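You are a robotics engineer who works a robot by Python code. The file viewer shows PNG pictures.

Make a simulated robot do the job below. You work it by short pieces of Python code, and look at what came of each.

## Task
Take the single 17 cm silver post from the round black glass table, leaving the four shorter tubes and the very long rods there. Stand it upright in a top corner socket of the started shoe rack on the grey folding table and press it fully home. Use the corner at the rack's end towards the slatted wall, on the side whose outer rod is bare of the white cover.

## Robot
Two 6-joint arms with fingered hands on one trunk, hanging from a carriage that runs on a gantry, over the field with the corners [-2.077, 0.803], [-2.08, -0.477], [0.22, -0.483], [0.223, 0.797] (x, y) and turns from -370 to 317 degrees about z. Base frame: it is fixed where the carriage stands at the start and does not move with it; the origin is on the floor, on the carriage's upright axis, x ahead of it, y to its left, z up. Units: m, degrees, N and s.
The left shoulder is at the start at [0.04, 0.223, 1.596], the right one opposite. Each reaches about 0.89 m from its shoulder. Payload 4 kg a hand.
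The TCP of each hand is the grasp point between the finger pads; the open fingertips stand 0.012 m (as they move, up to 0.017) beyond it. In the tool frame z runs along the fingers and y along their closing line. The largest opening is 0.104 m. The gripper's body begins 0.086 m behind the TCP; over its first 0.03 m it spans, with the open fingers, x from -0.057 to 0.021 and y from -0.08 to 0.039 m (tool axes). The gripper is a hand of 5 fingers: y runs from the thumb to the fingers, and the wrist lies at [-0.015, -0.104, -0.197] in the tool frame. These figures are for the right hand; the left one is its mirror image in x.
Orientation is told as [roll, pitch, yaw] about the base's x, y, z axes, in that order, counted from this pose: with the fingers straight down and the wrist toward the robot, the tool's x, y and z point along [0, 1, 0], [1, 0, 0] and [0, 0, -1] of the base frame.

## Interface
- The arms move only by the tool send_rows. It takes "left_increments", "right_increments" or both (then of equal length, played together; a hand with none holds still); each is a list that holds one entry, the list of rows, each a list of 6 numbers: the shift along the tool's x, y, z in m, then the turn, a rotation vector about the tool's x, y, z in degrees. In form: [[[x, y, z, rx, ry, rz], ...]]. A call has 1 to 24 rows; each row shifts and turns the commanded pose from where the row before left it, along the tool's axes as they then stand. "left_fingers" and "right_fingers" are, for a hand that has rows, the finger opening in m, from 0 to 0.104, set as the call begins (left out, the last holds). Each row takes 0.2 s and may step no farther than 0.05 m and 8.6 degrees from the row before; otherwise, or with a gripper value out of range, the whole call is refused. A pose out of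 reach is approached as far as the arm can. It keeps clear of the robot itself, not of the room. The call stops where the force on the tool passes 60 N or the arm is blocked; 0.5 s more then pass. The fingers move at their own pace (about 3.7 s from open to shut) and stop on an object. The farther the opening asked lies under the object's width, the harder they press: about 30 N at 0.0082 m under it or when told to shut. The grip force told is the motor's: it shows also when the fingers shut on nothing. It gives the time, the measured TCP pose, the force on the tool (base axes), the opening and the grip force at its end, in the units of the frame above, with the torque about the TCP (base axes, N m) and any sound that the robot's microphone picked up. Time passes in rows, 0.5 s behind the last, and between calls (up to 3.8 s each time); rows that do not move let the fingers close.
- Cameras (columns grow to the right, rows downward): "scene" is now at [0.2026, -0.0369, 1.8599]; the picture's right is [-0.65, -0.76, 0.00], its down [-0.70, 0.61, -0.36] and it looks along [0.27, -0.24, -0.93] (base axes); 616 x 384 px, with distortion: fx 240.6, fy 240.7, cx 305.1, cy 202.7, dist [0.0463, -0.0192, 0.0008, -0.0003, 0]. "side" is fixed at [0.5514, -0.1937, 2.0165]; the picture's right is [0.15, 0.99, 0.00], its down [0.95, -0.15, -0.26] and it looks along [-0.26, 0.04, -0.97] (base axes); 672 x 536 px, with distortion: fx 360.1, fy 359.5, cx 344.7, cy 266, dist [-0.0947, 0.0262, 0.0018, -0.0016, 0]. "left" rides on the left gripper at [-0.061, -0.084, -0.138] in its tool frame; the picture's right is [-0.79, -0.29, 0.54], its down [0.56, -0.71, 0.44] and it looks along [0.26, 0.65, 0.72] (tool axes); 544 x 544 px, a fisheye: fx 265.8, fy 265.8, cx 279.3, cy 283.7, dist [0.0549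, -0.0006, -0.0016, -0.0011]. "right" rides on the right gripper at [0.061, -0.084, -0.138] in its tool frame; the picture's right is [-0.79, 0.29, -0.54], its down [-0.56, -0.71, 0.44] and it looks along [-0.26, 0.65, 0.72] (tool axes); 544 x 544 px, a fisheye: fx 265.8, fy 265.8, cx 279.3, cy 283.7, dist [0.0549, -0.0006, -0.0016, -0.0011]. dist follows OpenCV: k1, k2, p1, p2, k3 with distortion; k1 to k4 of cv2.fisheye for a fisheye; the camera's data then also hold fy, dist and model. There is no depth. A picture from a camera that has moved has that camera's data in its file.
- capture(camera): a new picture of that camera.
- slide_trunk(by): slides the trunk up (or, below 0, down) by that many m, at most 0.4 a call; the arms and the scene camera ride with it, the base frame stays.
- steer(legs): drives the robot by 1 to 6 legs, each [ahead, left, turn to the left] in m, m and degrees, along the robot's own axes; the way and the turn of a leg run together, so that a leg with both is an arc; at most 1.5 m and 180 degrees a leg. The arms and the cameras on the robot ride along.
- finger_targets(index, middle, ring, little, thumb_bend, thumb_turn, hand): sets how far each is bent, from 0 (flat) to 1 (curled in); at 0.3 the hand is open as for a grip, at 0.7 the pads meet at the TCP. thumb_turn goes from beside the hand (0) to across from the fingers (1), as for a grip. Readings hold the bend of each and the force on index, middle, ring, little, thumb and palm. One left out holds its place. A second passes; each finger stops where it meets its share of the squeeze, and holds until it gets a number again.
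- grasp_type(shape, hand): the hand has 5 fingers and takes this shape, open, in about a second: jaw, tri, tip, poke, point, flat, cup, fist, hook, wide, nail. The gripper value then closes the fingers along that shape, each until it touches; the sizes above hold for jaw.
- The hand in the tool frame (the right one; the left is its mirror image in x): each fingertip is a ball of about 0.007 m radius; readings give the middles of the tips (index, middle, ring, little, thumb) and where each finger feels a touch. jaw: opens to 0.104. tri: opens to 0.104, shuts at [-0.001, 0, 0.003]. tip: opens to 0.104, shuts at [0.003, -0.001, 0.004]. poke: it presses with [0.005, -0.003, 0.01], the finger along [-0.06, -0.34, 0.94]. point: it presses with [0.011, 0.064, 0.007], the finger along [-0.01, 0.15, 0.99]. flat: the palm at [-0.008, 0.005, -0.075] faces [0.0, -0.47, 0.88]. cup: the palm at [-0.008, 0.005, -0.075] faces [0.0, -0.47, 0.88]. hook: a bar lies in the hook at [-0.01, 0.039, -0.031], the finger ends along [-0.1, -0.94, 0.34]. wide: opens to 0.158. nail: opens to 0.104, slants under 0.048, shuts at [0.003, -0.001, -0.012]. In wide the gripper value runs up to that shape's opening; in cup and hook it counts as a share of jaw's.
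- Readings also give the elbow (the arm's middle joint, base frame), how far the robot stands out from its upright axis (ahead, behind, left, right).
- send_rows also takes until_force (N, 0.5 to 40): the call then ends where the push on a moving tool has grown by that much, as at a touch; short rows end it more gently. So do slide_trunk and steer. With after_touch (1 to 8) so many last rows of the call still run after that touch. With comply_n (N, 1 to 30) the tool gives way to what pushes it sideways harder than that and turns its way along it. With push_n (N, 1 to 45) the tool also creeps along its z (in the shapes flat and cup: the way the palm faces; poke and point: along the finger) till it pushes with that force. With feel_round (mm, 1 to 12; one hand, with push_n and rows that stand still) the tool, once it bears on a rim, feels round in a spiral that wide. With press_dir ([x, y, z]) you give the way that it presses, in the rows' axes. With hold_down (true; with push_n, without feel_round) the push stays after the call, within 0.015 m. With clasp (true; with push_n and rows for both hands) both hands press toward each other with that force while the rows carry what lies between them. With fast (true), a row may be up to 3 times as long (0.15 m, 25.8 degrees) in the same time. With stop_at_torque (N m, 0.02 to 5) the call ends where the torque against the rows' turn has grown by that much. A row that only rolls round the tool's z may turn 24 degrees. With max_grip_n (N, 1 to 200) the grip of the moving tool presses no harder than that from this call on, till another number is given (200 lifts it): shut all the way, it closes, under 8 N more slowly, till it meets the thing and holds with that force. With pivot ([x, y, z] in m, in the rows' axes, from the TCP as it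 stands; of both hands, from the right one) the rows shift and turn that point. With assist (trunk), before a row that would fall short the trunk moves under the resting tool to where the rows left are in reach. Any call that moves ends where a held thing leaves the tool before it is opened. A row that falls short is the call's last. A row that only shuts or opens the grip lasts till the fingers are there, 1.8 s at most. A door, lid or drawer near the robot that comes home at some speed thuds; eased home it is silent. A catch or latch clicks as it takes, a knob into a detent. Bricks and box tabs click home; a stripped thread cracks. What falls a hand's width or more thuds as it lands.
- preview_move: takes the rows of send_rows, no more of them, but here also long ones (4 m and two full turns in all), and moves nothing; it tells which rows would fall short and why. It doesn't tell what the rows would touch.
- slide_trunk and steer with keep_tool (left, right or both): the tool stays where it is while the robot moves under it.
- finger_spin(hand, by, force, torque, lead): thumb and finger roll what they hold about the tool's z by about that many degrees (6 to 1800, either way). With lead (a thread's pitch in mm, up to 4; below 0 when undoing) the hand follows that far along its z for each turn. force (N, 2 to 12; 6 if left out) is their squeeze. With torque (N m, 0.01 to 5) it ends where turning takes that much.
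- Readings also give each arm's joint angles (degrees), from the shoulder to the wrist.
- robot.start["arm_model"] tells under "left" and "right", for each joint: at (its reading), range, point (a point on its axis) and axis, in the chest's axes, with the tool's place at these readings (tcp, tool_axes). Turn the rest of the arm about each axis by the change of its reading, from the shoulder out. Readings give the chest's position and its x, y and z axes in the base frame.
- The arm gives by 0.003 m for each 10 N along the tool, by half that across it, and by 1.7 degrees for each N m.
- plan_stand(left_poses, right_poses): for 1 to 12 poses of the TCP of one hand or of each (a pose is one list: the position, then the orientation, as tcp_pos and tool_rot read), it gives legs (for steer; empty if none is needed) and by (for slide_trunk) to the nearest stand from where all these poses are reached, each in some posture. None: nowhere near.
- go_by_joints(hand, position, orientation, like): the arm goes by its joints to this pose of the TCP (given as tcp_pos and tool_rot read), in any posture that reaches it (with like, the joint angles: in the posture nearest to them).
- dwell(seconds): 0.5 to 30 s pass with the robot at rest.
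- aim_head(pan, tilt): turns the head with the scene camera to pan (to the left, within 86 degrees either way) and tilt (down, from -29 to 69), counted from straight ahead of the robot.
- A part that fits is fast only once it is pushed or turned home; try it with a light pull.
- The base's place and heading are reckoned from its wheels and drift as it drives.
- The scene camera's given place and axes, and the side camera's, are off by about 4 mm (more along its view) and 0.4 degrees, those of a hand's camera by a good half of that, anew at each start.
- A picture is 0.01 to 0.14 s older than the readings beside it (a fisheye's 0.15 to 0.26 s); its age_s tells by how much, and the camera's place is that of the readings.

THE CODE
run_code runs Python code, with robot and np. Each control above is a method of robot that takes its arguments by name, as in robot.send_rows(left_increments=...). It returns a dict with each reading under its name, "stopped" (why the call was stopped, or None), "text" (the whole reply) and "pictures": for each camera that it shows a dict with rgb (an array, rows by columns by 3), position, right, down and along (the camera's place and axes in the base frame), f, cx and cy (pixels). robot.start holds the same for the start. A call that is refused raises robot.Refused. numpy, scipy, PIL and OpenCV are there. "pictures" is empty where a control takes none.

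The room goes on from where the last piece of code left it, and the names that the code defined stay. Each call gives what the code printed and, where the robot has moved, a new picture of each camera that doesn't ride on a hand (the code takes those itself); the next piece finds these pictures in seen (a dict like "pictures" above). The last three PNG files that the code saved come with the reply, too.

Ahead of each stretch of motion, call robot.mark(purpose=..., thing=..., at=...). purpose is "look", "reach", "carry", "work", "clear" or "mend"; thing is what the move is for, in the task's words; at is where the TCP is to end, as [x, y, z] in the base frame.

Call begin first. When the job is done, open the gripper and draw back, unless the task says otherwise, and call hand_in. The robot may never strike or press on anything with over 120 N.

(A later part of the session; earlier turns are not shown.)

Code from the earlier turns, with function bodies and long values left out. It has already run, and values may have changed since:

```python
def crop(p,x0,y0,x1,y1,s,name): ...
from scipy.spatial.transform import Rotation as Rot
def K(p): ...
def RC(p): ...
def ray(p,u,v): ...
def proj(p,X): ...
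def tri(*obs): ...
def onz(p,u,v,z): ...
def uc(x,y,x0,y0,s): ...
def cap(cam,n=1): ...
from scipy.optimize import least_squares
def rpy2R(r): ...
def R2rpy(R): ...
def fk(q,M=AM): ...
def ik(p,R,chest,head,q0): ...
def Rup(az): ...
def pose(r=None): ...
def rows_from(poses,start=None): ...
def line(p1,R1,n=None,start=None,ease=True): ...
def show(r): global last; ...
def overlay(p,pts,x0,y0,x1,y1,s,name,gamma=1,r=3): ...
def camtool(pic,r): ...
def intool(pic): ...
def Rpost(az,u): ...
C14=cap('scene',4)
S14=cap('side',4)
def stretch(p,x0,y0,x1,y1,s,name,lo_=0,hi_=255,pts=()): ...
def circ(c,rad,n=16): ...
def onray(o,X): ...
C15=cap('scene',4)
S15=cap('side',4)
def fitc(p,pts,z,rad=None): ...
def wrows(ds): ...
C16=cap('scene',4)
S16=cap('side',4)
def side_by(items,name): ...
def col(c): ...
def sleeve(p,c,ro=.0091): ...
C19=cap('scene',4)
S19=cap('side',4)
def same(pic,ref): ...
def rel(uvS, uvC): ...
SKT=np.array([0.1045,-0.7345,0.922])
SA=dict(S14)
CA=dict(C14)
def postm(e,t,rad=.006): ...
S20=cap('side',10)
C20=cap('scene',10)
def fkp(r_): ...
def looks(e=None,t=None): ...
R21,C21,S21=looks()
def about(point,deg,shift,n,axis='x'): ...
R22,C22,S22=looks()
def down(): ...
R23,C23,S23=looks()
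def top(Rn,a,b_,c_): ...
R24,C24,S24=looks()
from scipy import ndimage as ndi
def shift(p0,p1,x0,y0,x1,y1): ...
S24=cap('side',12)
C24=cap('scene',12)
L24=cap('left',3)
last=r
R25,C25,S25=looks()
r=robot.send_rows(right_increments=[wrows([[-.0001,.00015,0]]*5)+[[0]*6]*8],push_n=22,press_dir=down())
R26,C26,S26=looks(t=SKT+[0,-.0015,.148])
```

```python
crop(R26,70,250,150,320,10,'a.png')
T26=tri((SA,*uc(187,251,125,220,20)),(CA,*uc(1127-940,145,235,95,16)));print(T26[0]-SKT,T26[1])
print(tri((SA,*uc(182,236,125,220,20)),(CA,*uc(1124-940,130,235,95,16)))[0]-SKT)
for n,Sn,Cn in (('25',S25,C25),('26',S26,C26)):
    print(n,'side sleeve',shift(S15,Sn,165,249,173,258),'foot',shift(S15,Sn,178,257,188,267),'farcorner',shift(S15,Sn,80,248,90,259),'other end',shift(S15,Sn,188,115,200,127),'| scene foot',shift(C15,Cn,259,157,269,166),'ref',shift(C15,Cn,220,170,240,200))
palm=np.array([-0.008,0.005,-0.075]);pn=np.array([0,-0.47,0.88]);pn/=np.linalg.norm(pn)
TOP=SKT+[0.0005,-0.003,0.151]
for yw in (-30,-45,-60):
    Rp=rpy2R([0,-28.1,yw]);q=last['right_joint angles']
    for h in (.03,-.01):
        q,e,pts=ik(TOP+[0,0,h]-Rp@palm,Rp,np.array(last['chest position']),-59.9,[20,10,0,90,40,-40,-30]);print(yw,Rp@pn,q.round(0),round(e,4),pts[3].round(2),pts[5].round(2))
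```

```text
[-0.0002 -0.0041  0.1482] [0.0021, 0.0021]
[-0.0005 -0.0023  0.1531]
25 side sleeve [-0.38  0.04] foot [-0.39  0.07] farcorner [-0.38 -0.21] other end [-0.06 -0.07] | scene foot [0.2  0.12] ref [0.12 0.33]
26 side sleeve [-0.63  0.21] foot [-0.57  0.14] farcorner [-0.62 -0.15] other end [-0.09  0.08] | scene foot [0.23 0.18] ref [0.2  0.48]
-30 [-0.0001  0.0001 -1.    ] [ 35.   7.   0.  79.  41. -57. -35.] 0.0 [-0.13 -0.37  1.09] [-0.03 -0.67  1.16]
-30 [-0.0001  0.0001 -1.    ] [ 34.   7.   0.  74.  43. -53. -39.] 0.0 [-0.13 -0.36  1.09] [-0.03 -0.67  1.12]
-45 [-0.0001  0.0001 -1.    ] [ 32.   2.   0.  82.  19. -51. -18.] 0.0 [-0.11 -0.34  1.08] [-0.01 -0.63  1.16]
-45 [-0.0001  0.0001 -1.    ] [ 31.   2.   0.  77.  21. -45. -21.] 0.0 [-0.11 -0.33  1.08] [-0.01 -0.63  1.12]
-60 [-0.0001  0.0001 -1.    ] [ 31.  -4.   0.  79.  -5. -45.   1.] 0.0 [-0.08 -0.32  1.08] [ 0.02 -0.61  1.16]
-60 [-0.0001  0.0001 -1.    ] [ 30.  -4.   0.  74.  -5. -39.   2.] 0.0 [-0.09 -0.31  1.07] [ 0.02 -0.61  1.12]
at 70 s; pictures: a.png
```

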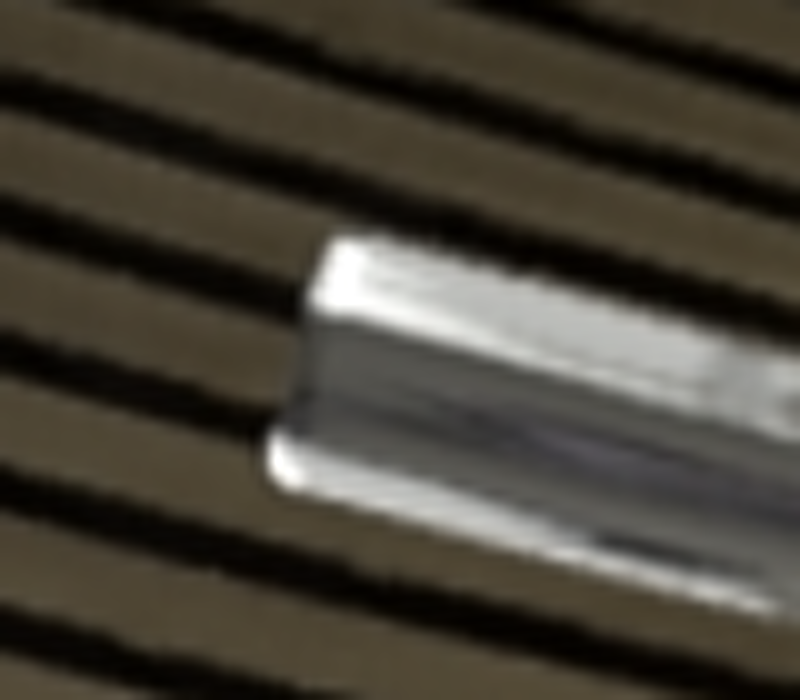

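```python
T26=tri((R26,*uc(300,358,70,250,10)),(SA,*uc(187,251,125,220,20)),(CA,*uc(1127-940,145,235,95,16)))[0];print(T26-SKT)
TOP=T26+[-.001,.002,0]
Rp=rpy2R([0,-28.1,-30]);ppre=TOP+[0,0,.03]-Rp@palm
p,R=pose();rv=Rot.from_matrix(R.T@Rp).as_rotvec();print(np.degrees(np.linalg.norm(rv)))
Rm=R@Rot.from_rotvec(rv*.5).as_matrix();pm=np.array([0.05,-0.735,1.085])
pa=[(p+[0,0,h],R) for h in (.001,.0022,.0036,.006,.010)]
p5=pa[-1][0];n=11
for t in np.arange(1,n+1)/n:
    s=0.3*t+0.7*(3*t*t-2*t**3);sr=np.clip((t-.15)/.85,0,1);sr=.4*sr+.6*(3*sr*sr-2*sr**3);sx=1-(1-s)**2
    pa.append((p5+(pm-p5)*[sx,s,s],R@Rot.from_rotvec(rv*.5*sr).as_matrix()))
pb=line(ppre,Rp,n=10,start=(pm,Rm))
def dpost(X):
    z=np.clip(X[:,2],SKT[2],TOP[2]);return np.linalg.norm(X-np.c_[np.full(len(X),TOP[0]),np.full(len(X),TOP[1]),z],axis=1)-.006
nailp=np.array([[.008,.03,-.008],[0,-.031,-.008],[-.01,.005,-.035],[-.045,.005,-.04],[0,-.045,-.04],[.008,.04,-.03]])
fd=np.array([0,.88,.47]);flatp=np.array([palm+[x+.008,0,0]+fd*l for x in np.linspace(-.065,.049,7) for l in np.linspace(-.07,.12,9)])
print([round(dpost(nailp@b_.T+a).min()-.008,3) for a,b_ in pa]);print([round(dpost(flatp@b_.T+a).min(),3) for a,b_ in pb])
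box=np.array([[x,y,z] for x in(-.065,0,.03) for y in np.linspace(-.068,.1,8) for z in(.011,-.03)]);print('sweep',dpost(box@Rm.T+pm).min(),(box@Rm.T+pm)[:,2].min())
ra=rows_from(pa);print(max(np.linalg.norm(np.array(ra)[:,3:],axis=1)))
print(robot.preview_move(right_increments=[rows_from(pa[4:]+pb)])['text'])
```

```text
[ 0.0005 -0.0013  0.1519]
107.27119550446706
[np.float64(0.008), np.float64(0.008), np.float64(0.008), np.float64(0.008), np.float64(0.008), np.float64(0.013), np.float64(0.016), np.float64(0.022), np.float64(0.028), np.float64(0.034), np.float64(0.038), np.float64(0.041), np.float64(0.042), np.float64(0.043), np.float64(0.045), np.float64(0.047)]
[np.float64(0.095), np.float64(0.088), np.float64(0.078), np.float64(0.066), np.float64(0.056), np.float64(0.045), np.float64(0.037), np.float64(0.032), np.float64(0.026), np.float64(0.024)]
sweep 0.03565086560127395 1.0117589366664708
7.430436343836005
every row is in reach
right fingertips at the last pose, as now bent (base frame): [[0.135, -0.732, 1.042], [0.1, -0.733, 1.077], [0.087, -0.745, 1.083], [0.075, -0.756, 1.085], [0.115, -0.731, 1.034]]
at 70 s; pictures: scene, side
```

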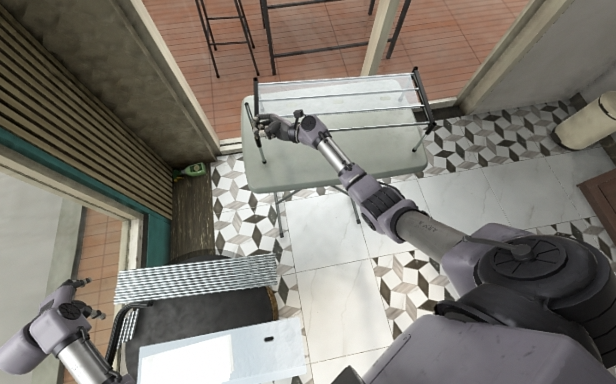

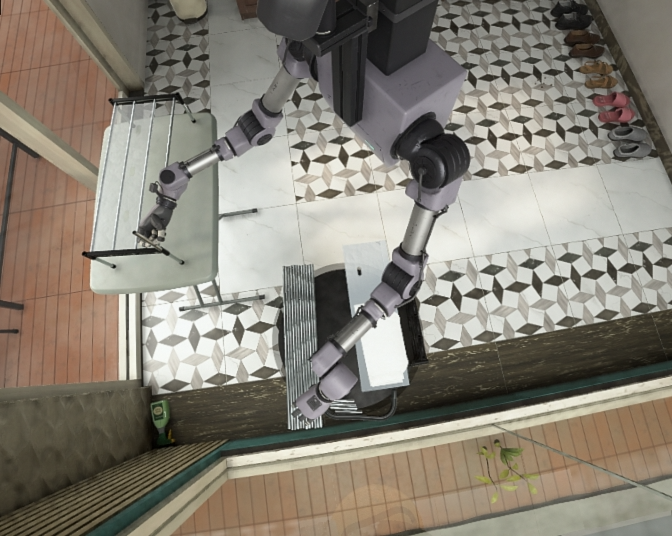

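```python
robot.mark(purpose='reach',thing='top of the 17 cm silver post',at=[round(float(v),3) for v in ppre-[0,0,.03]])
r=robot.send_rows(right_increments=[ra],right_fingers=0.08);last=r;print(r['stopped'],r['right_ft_force'])
if not r['stopped']: show(robot.grasp_type(shape='flat',hand='right'))
R27,C27,S27=looks(t=SKT+[0,-.0015,.15]);r27=last
crop(R27,0,0,544,544,2,'b.png')
```

```text
None [-0.9, 0.2, 0.7]
stopped None
  time_s 75.9
  right_tcp_pos [0.046, -0.7325, 1.0753]
  right_tool_rot [53.4, -14.2, -69.0]
  right_ft_force [-0.1, -0.4, 0.5]
  right_ft_torque [0.0, -0.02, 0.02]
  right_width 0.0959
  right_grasp_force 0.0
  right_shape flat
  right_bend [0.02, 0.05, 0.05, 0.15, 0.33, 0.04]
  right_finger forces [0.0, 0.0, 0.0, 0.0, 0.0, 0.0]
  right_fingertips [[0.0149, 0.0932, -0.0227], [-0.0101, 0.0995, -0.0115], [-0.0344, 0.0921, -0.0183], [-0.0568, 0.0658, -0.0276], [0.0464, 0.0529, -0.046]]
  right_joint angles [26.0, 26.2, 0.0, 87.4, 67.6, -53.8, 14.9]
  right_elbow [-0.2538, -0.3718, 1.0891]
  robot x, y, heading [-0.0293, -0.0098, -59.6]
  chest position [-0.031, -0.0091, 1.3551]
at 76 s; pictures: scene, side, a.png, b.png
```

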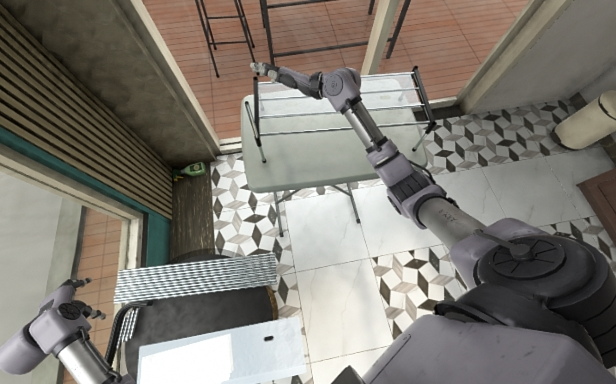

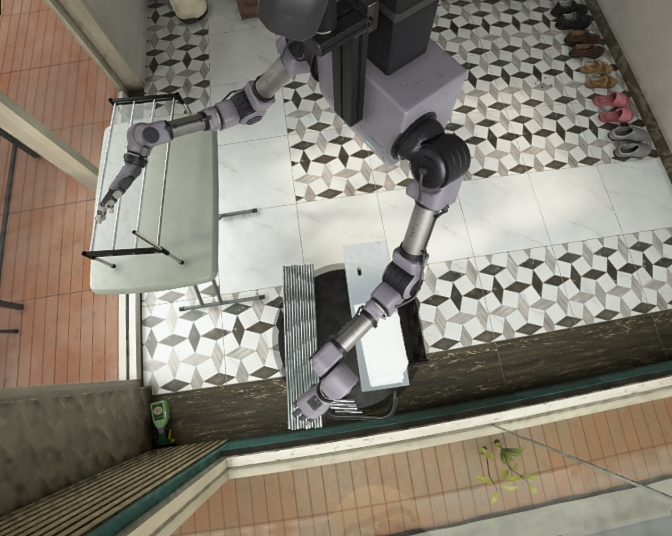

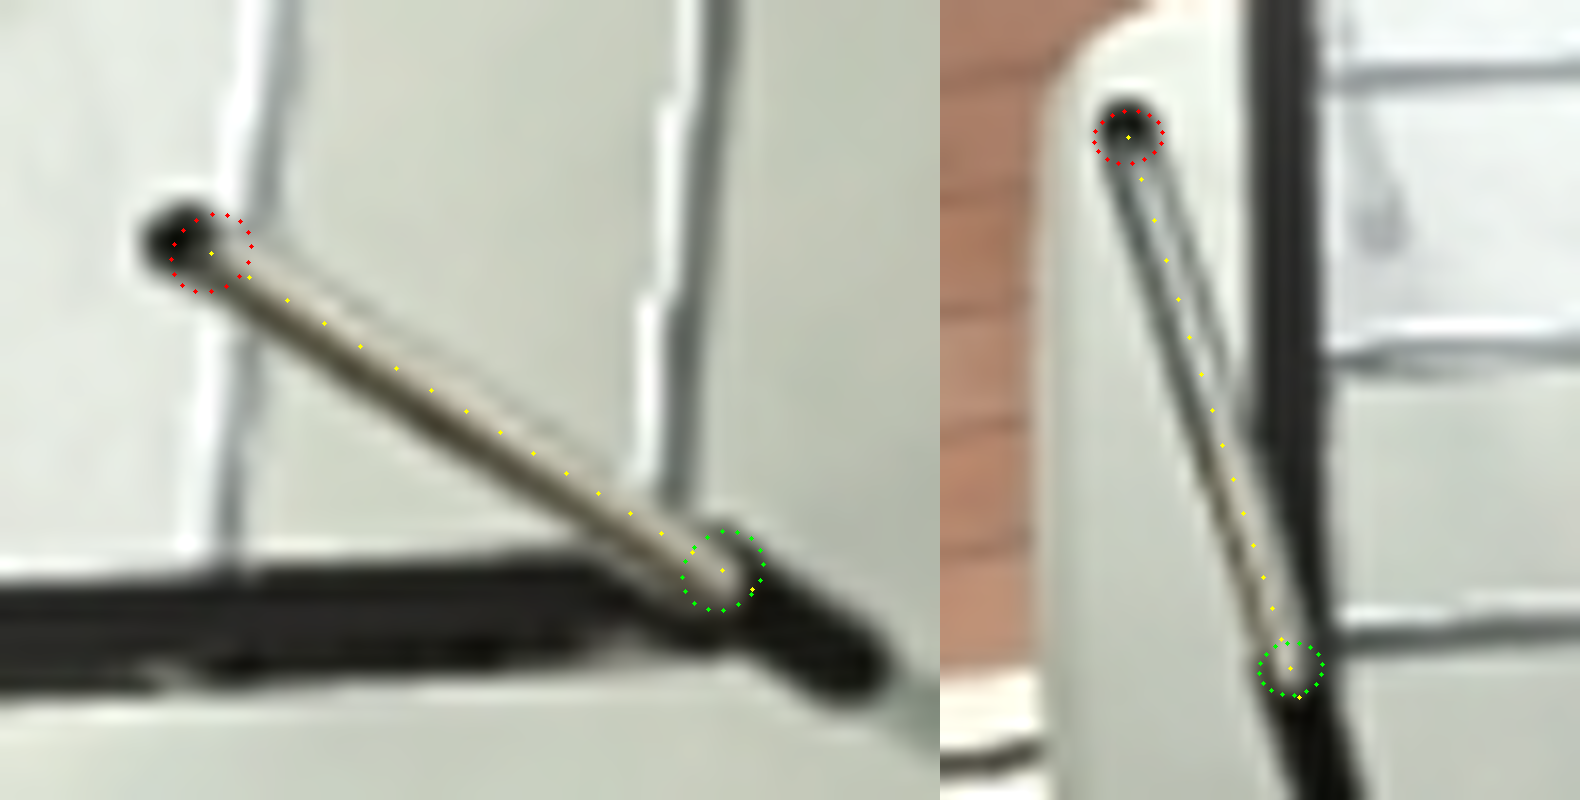

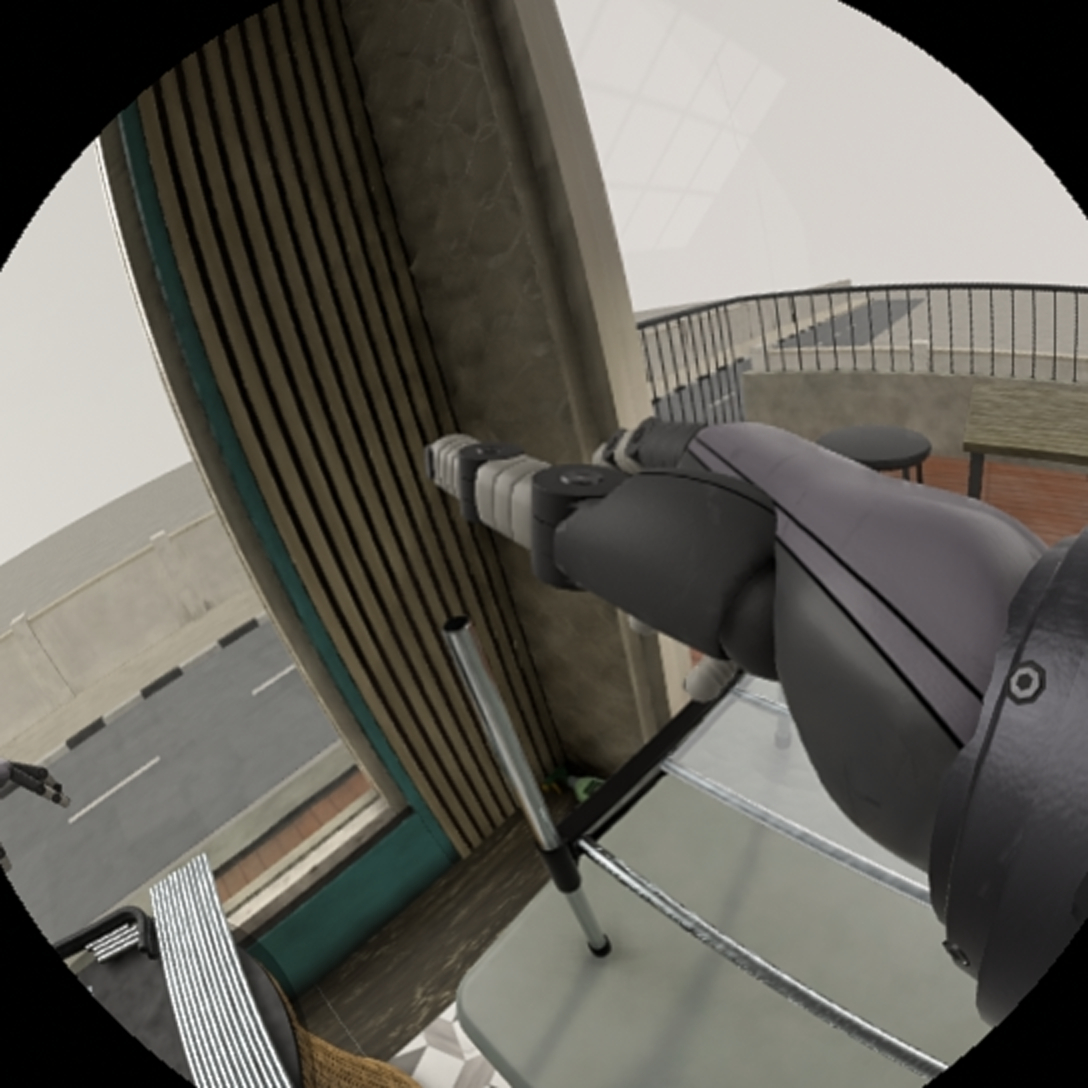

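```python
side_by([(R27,210,295,250,335,14,0,160),(R27,262,408,302,448,14,0,160)],'c.png')
T27=tri((R27,*uc(456,624,0,0,2)),(SA,*uc(180,241,125,220,20)),(CA,*uc(1128-940,124,235,95,16)));print(T27,T27[0]-SKT)
TOP=T27[0];ppre=TOP+[0,0,.025]-Rp@palm
p,R=pose();pb=line(ppre,Rp,n=11)
pb=[(a+[0,0,.018*np.sin(np.pi*(i+1)/11)],b_) for i,(a,b_) in enumerate(pb)]
print([round(float(dpost(flatp@b_.T+a).min()),3) for a,b_ in pb])
show(robot.send_rows(right_increments=[rows_from(pb)]))
R28=cap('right',4);p,R=pose()
overlay(R28,[([p+R@palm],(255,0,0)),([TOP],(0,255,0))],0,0,544,544,2,'a.png',gamma=.7)
```

```text
(array([ 0.1041, -0.7375,  1.0761]), [0.0012, 0.0007, 0.0019]) [-0.0004 -0.003   0.1541]
[0.09, 0.087, 0.083, 0.075, 0.067, 0.06, 0.05, 0.043, 0.035, 0.026, 0.019]
stopped None
  time_s 78.6
  right_tcp_pos [0.1357, -0.7453, 1.0322]
  right_tool_rot [-0.2, -28.0, -30.0]
  right_ft_force [-0.4, -0.4, 0.8]
  right_ft_torque [0.05, 0.01, 0.0]
  right_width 0.0
  right_grasp_force 0.1
  right_shape flat
  right_bend [0.0, 0.0, 0.0, 0.01, 0.7, 0.0]
  right_finger forces [0.1, 0.0, 0.0, 0.1, 0.1, 0.0]
  right_fingertips [[0.0151, 0.0955, -0.024], [-0.0095, 0.1061, -0.019], [-0.0353, 0.0966, -0.0244], [-0.0584, 0.074, -0.0363], [0.04, 0.0562, -0.0486]]
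  right_joint angles [34.9, 7.3, 0.0, 78.6, 40.7, -57.3, -34.7]
  right_elbow [-0.1317, -0.3672, 1.0899]
  robot x, y, heading [-0.0293, -0.0097, -59.6]
  chest position [-0.031, -0.0091, 1.3551]
at 79 s; pictures: scene, side, c.png, a.png
```

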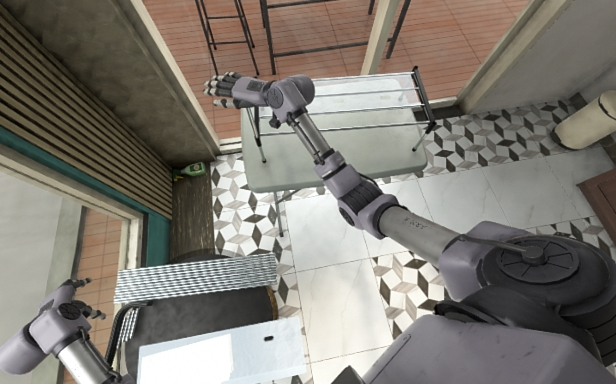

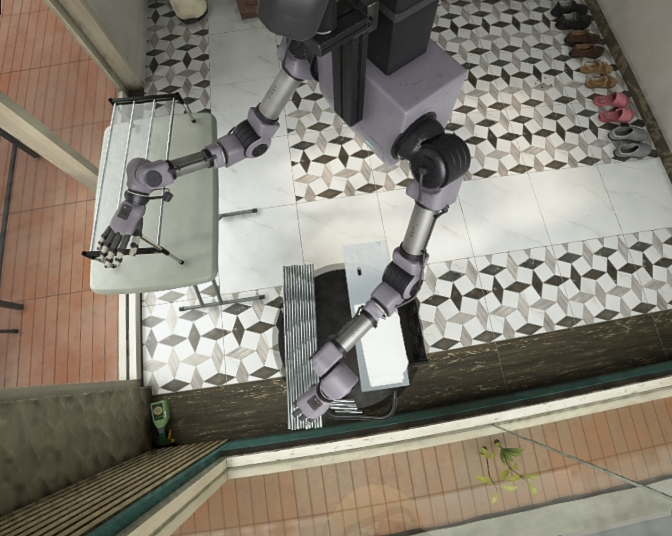

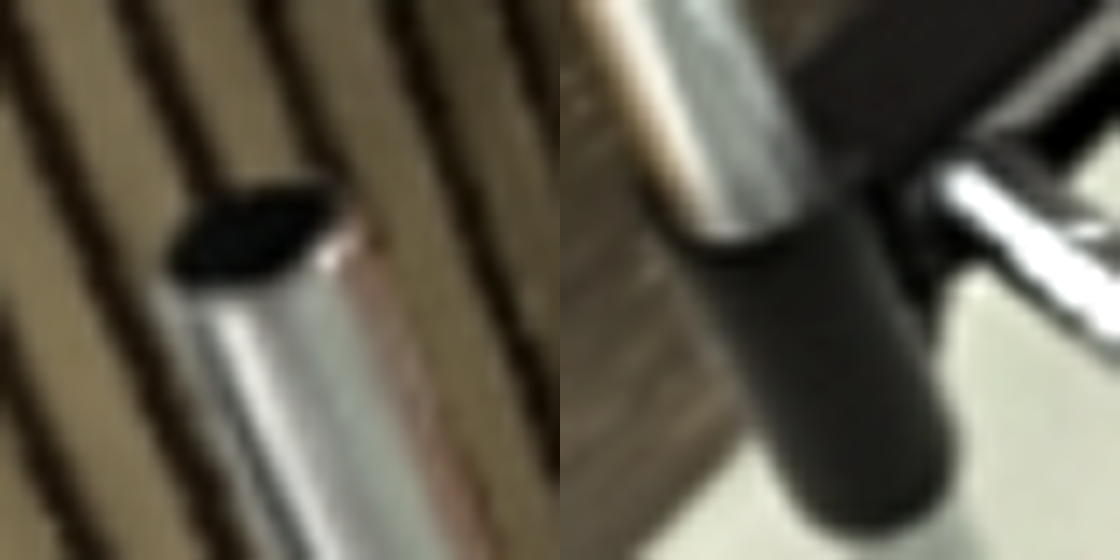

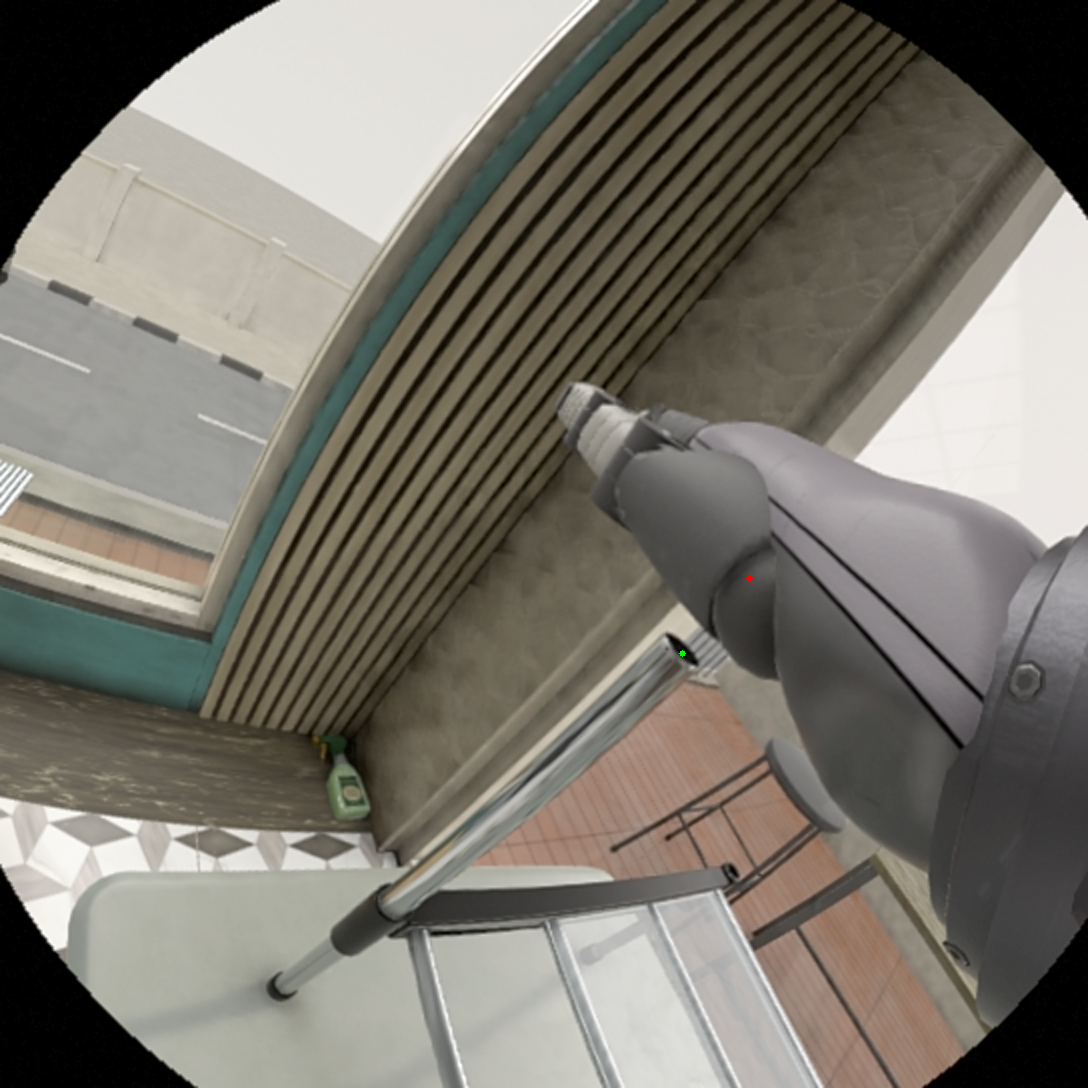

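```python
side_by([(R28,320,305,360,345,14,0,200),(R28,160,430,220,490,9.3333,0,200)],'c.png')
robot.mark(purpose='work',thing='17 cm silver post',at=[round(float(v),3) for v in ppre-[0,0,.033]])
r=robot.send_rows(right_increments=[wrows([[0,0,-.005]]*3+[[0,0,-.002]]*9)],until_force=4);show(r)
R29=cap('right',4);r29=last;p,R=pose();print('palm-socket',p+R@palm-SKT)
overlay(R29,[([p+R@palm],(255,0,0)),([TOP],(0,255,0))],0,0,544,544,2,'a.png',gamma=.7)
```

```text
stopped stopped in row 12 (right hand): the force on the tool changed by as much as was asked; the commanded pose now lies on the row's line, as far along as the tool got
  time_s 81.9
  right_tcp_pos [0.1352, -0.7461, 1.0028]
  right_tool_rot [-0.1, -28.0, -30.0]
  right_ft_force [0.2, 0.9, 1.7]
  right_ft_torque [0.01, 0.09, -0.03]
  right_width 0.0
  right_grasp_force 0.0
  right_shape flat
  right_bend [0.0, 0.0, 0.0, 0.01, 0.7, 0.0]
  right_finger forces [0.0, 0.0, 0.0, 0.0, 0.0, 1.7]
  right_fingertips [[0.0151, 0.0955, -0.024], [-0.0095, 0.1061, -0.019], [-0.0353, 0.0966, -0.0244], [-0.0584, 0.074, -0.0363], [0.04, 0.0562, -0.0486]]
  right_joint angles [34.2, 7.1, 0.0, 74.8, 42.5, -53.9, -38.1]
  right_elbow [-0.1322, -0.3642, 1.0924]
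  robot x, y, heading [-0.0293, -0.0097, -59.6]
  chest position [-0.031, -0.0092, 1.3551]
palm-socket [ 0.0001 -0.003   0.1494]
at 82 s; pictures: scene, side, c.png, a.png
```

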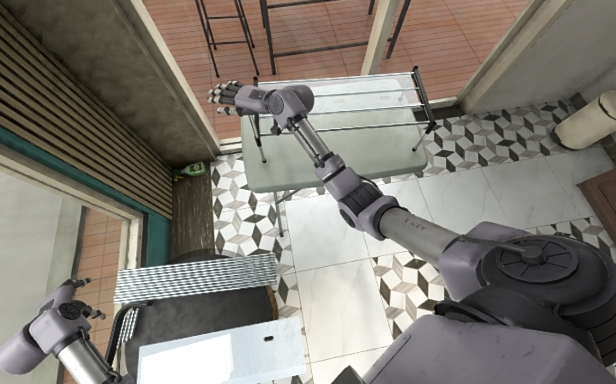

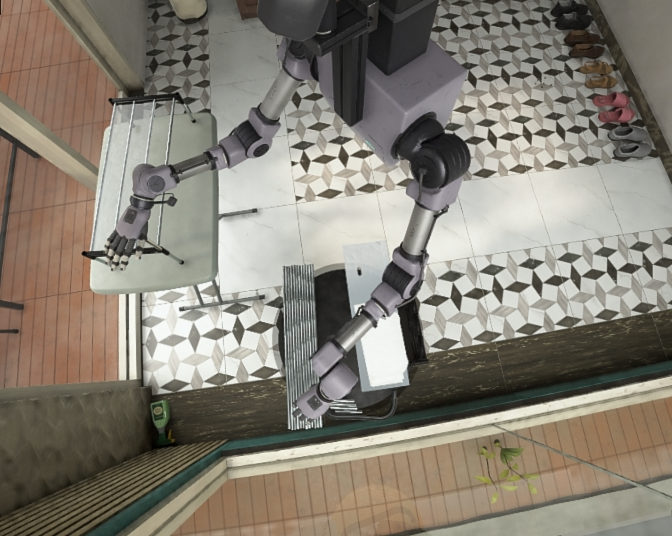

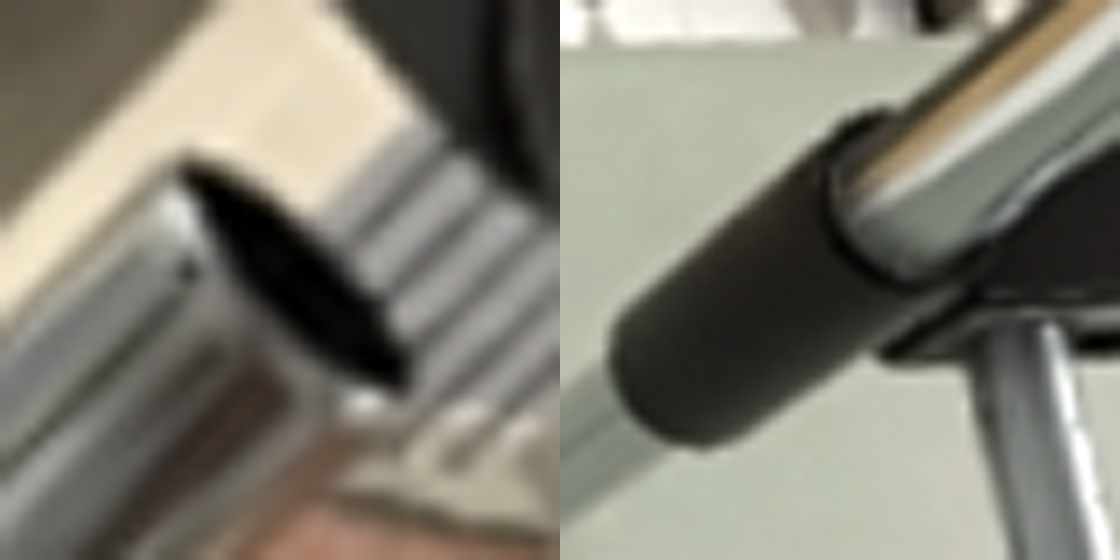

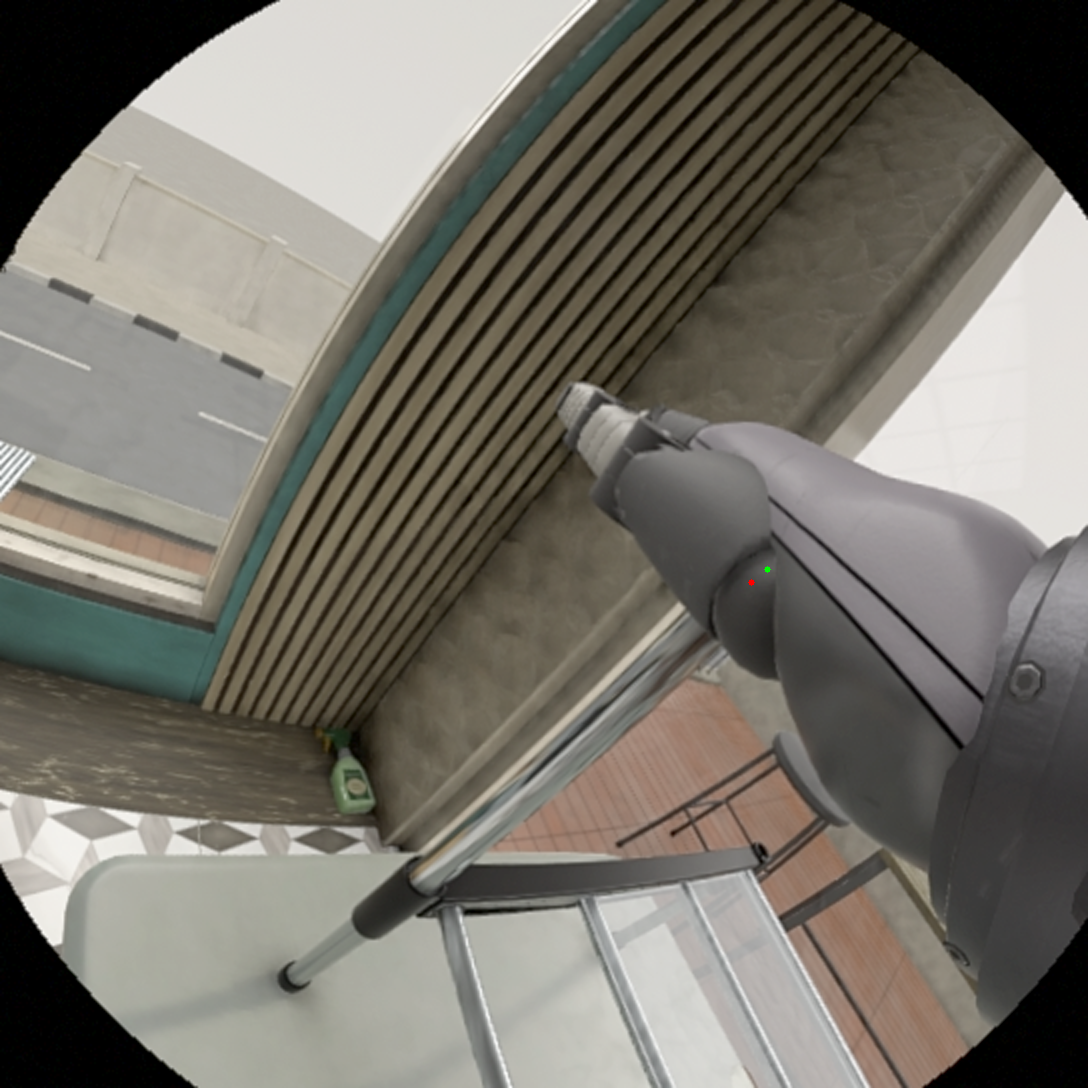

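```python
r=robot.send_rows(right_increments=[[[0]*6]*11],push_n=30);show(r);print([l for l in r['text'].split('\n') if not l.startswith(('left','right','chest','stands','head','trunk','robot'))])
R30=cap('right',4);S30=cap('side',4);r30=last;p,R=pose();print('palm-socket',p+R@palm-SKT)
print('foot',shift(S27,S30,178,257,188,267),'sleeve',shift(S27,S30,165,249,173,258))
side_by([(R29,125,400,245,510,7,0,200),(R30,125,400,245,510,7,0,200)],'a.png')
```

```text
stopped None
  time_s 84.5
  right_tcp_pos [0.1356, -0.751, 0.9858]
  right_tool_rot [-1.5, -27.6, -29.8]
  right_ft_force [0.3, 3.8, 30.8]
  right_mean force [0.21, 1.65, 19.89]
  right_ft_torque [0.1, 1.03, -0.16]
  right_width 0.0
  right_grasp_force 0.1
  right_shape flat
  right_bend [0.0, 0.0, 0.0, 0.01, 0.7, 0.0]
  right_finger forces [0.0, 0.0, 0.0, 0.0, 0.0, 30.7]
  right_fingertips [[0.0151, 0.0955, -0.024], [-0.0095, 0.1061, -0.019], [-0.0353, 0.0966, -0.0244], [-0.0584, 0.074, -0.0363], [0.04, 0.0562, -0.0486]]
  right_joint angles [34.2, 6.6, 0.0, 71.9, 42.2, -51.5, -40.5]
  right_elbow [-0.1285, -0.3592, 1.0907]
  robot x, y, heading [-0.0293, -0.0097, -59.6]
  chest position [-0.031, -0.0101, 1.3548]
['time_s: 84.5']
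palm-socket [ 0.0017 -0.0066  0.1327]
foot [ 0.24 -0.37] sleeve [-0.01 -0.3 ]
at 84 s; pictures: scene, side, a.png
```

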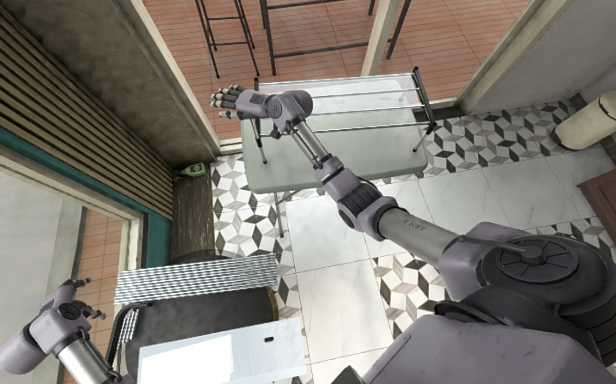

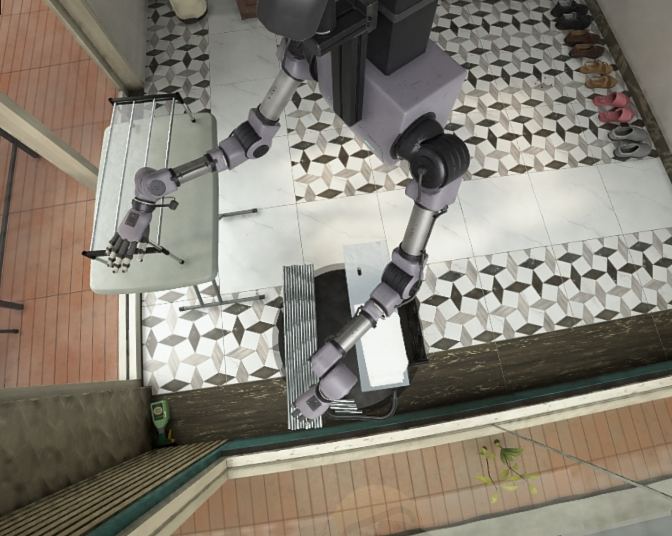

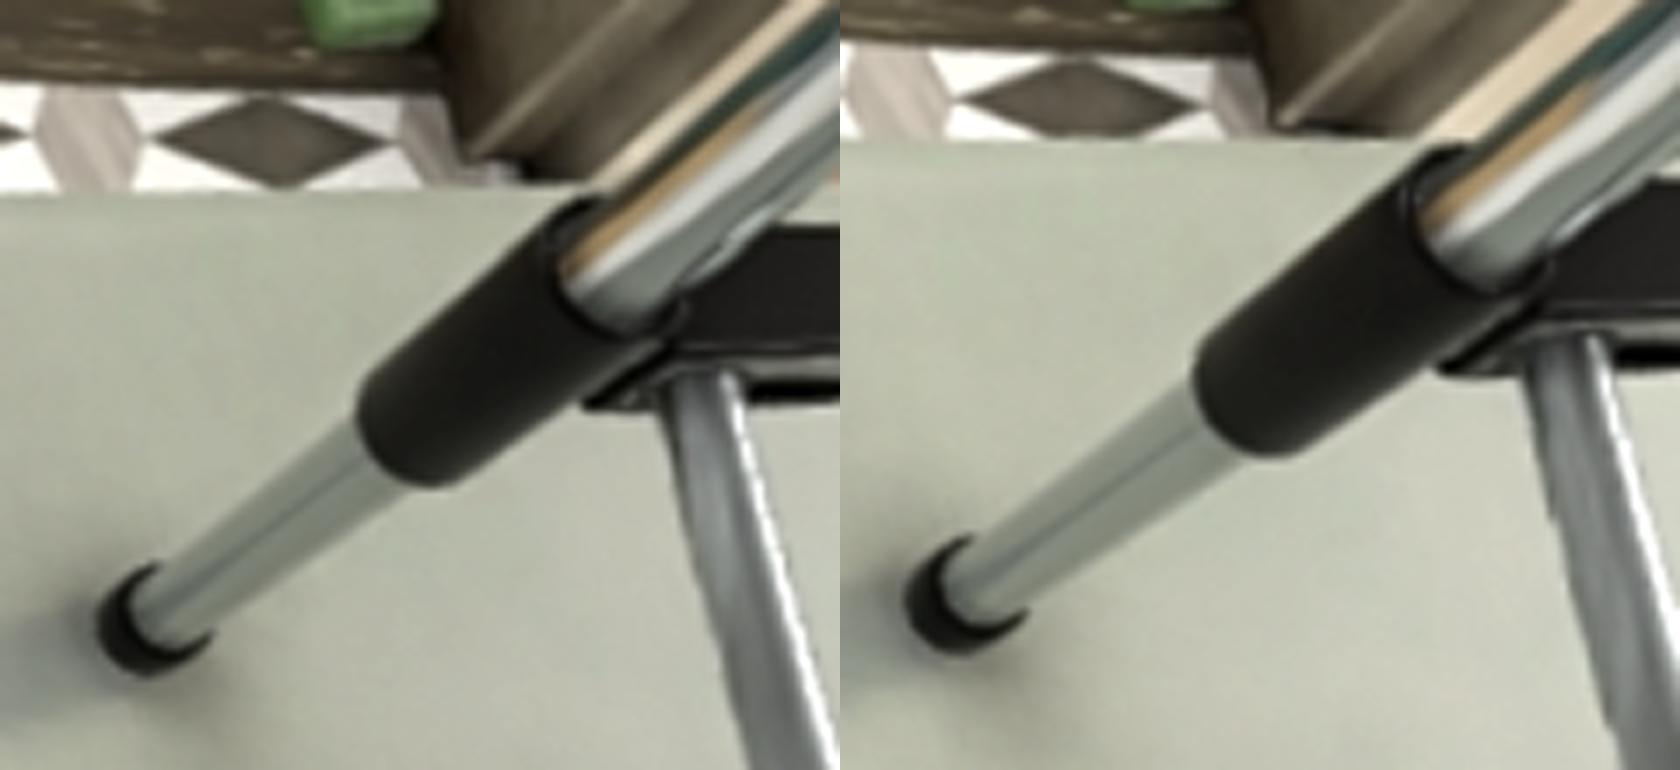

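```python
t0=tri((R27,*uc(255,240,210,295,14)),(R28,*uc(290,280,320,305,14)));s0=tri((R27,*uc(735-560,200,262,408,14)),(R28,*uc(910-560,205,160,430,9.3333)));print(t0,s0,np.linalg.norm(t0[0]-s0[0]))
p,R=pose(r29);tt=R.T@(TOP-p)
def expo(pic,us,uf,Lf=None):
    Tn=intool(pic);o,ds_=ray(Tn,*us);o,df=ray(Tn,*uf)
    def f(x):
        s=o+ds_*x[0];ft=o+df*x[1];u=(s-tt)/np.linalg.norm(s-tt);return s+u*Lf-ft
    x=least_squares(f,[.2,.33]);return np.linalg.norm(o+ds_*x.x[0]-tt),np.linalg.norm(x.fun)
for Lf in (.155,.16):
    print(expo(R29,uc(625,265,125,400,7),uc(155,618,125,400,7),Lf),expo(R30,uc(645,218,125,400,7),uc(125,595,125,400,7),Lf))
for pic,us,ub,uf in ((R29,(625,265),(425,420),(155,618)),(R30,(645,218),(420,385),(125,595))):
    o=pic['position'];dh=np.linalg.norm((TOP-o)[:2]);print(o,dh,[round(float(ray(pic,*uc(*u,125,400,7))[1][2]/np.linalg.norm(ray(pic,*uc(*u,125,400,7))[1][:2])*dh),4) for u in (us,ub,uf)])
print('table edge',shift(S27,S30,195,270,225,292),shift(S27,S30,84,275,110,298),'far corner',shift(S27,S30,80,248,90,259),'far foot',shift(S27,S30,188,115,200,127))
side_by([(S27,75,205,225,300,5,0,255),(S30,75,205,225,300,5,0,255)],'a.png')
side_by([(R29,120,250,420,510,3,0,200),(R30,120,250,420,510,3,0,200)],'b.png')
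```

```text
(array([ 0.1059, -0.739 ,  1.0759]), [0.0002, 0.0002]) (array([ 0.1034, -0.737 ,  0.9215]), [0.0008, 0.0008]) 0.15440820736255037
(np.float64(0.15154484063377036), np.float64(3.207396552053031e-05)) (np.float64(0.14083136796757), np.float64(0.00039344883549250495))
(np.float64(0.1532017505233399), np.float64(3.275053284364013e-05)) (np.float64(0.14231955756457576), np.float64(0.00040189385929345926))
[ 0.0462 -0.6253  1.0858] 0.1262070226578317 [-0.1626, -0.2135, -0.3239]
[ 0.0479 -0.6297  1.0697] 0.12151833926286035 [-0.1477, -0.1989, -0.3111]
table edge [ 0. -0.] [ 0.02 -0.  ] far corner [ 0.09 -0.31] far foot [1.71 1.47]
at 84 s; pictures: a.png, b.png
```

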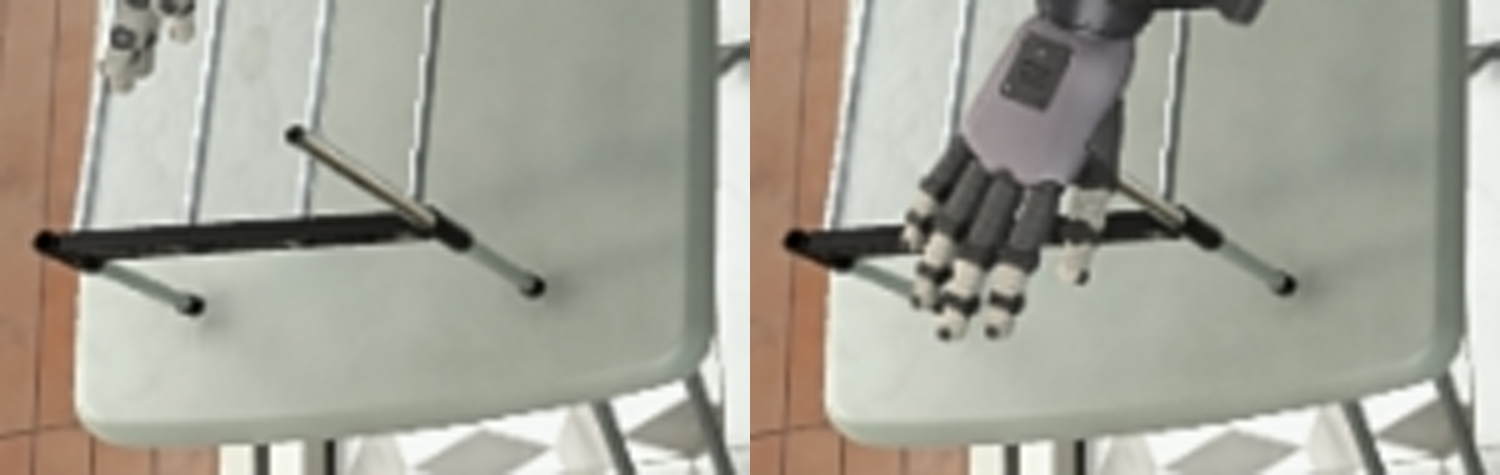

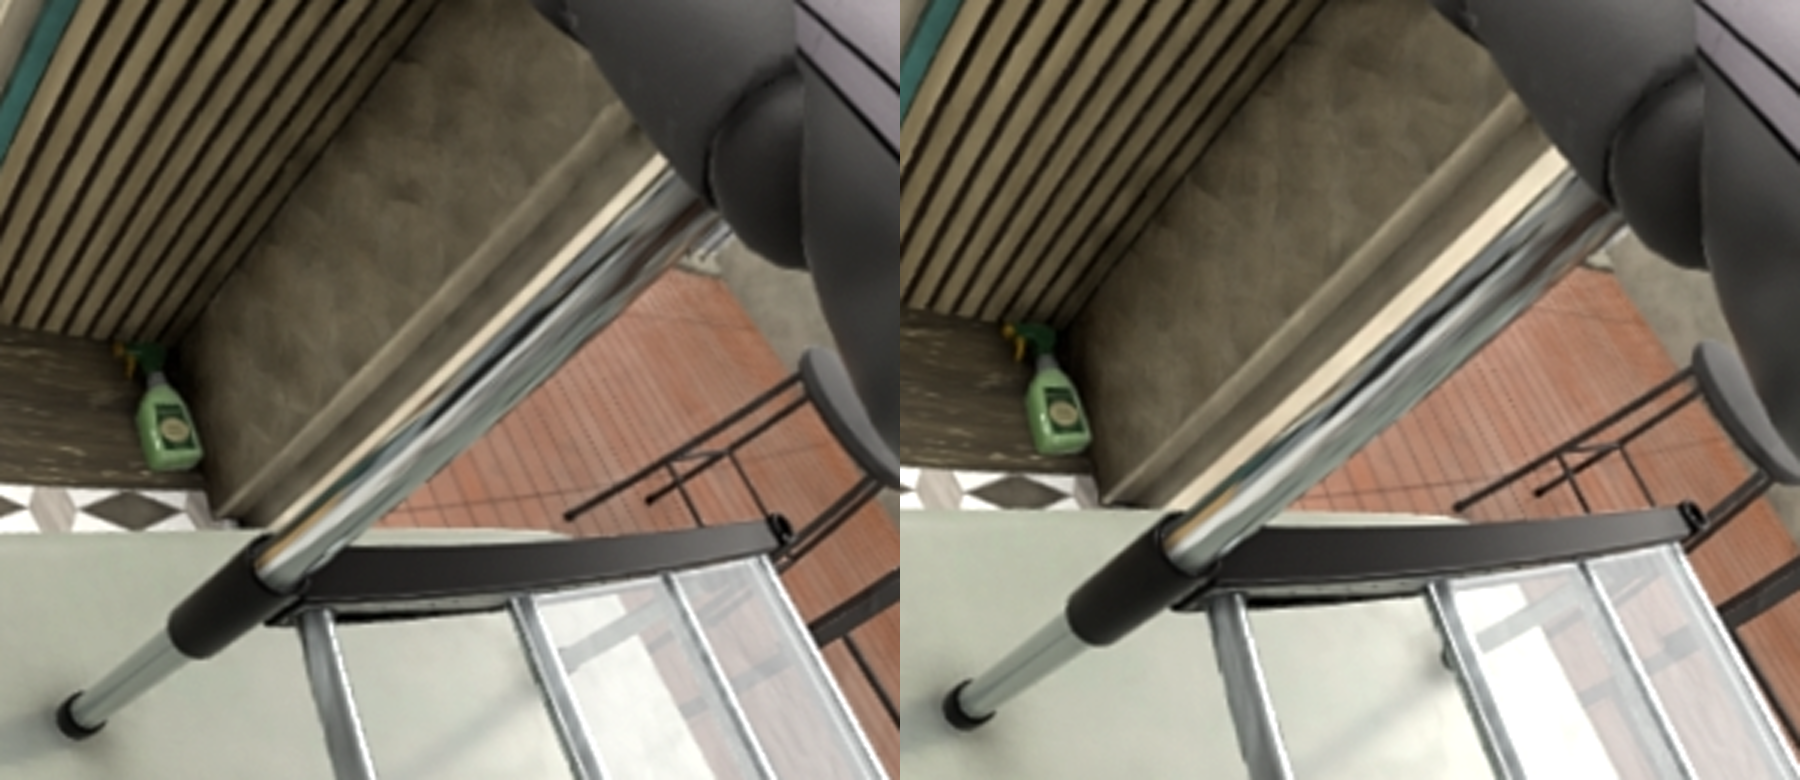

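```python
r=robot.send_rows(right_increments=[wrows([[0,.0008,0]]*4)+[[0]*6]*5],push_n=43);show(r);print([l for l in r['text'].split('\n') if not l.startswith(('left','right','chest','stands','head','trunk','robot'))])
R31=cap('right',4);S31=cap('side',4);r31=last;p,R=pose();print('palm-socket',p+R@palm-SKT)
print('foot',shift(S27,S31,178,257,188,267),'sleeve',shift(S27,S31,165,249,173,258))
a=shift(R30,R31,200,420,232,447);b_=shift(R30,R31,131,473,155,497);print(a,b_)
print(expo(R31,np.array(uc(645,218,125,400,7))+a,np.array(uc(125,595,125,400,7))+b_,.16))
side_by([(R30,125,400,245,510,7,0,200),(R31,125,400,245,510,7,0,200)],'a.png')
```

```text
stopped None
  time_s 86.4
  right_tcp_pos [0.1358, -0.7523, 0.9859]
  right_tool_rot [-1.8, -27.2, -29.8]
  right_ft_force [-0.1, 1.6, 43.4]
  right_mean force [-0.1, 2.07, 42.59]
  right_ft_torque [0.36, 1.5, -0.07]
  right_width 0.0
  right_grasp_force 0.1
  right_shape flat
  right_bend [0.0, 0.0, 0.0, 0.01, 0.7, 0.0]
  right_finger forces [0.0, 0.0, 0.1, 0.0, 0.0, 44.6]
  right_fingertips [[0.0151, 0.0955, -0.024], [-0.0095, 0.1061, -0.019], [-0.0353, 0.0966, -0.0244], [-0.0584, 0.074, -0.0363], [0.04, 0.0562, -0.0486]]
  right_joint angles [34.0, 6.4, 0.0, 72.1, 41.4, -51.6, -40.3]
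  right_elbow [-0.1278, -0.3605, 1.0924]
  robot x, y, heading [-0.0293, -0.0097, -59.6]
  chest position [-0.031, -0.0116, 1.3562]
['time_s: 86.4']
palm-socket [ 0.0025 -0.0078  0.1331]
foot [-0.12 -0.28] sleeve [-0.14 -0.14]
[-0.13 -1.62] [-0.17 -2.04]
(np.float64(0.1419827812041353), np.float64(0.0003143224570439457))
at 86 s; pictures: scene, side, a.png
```

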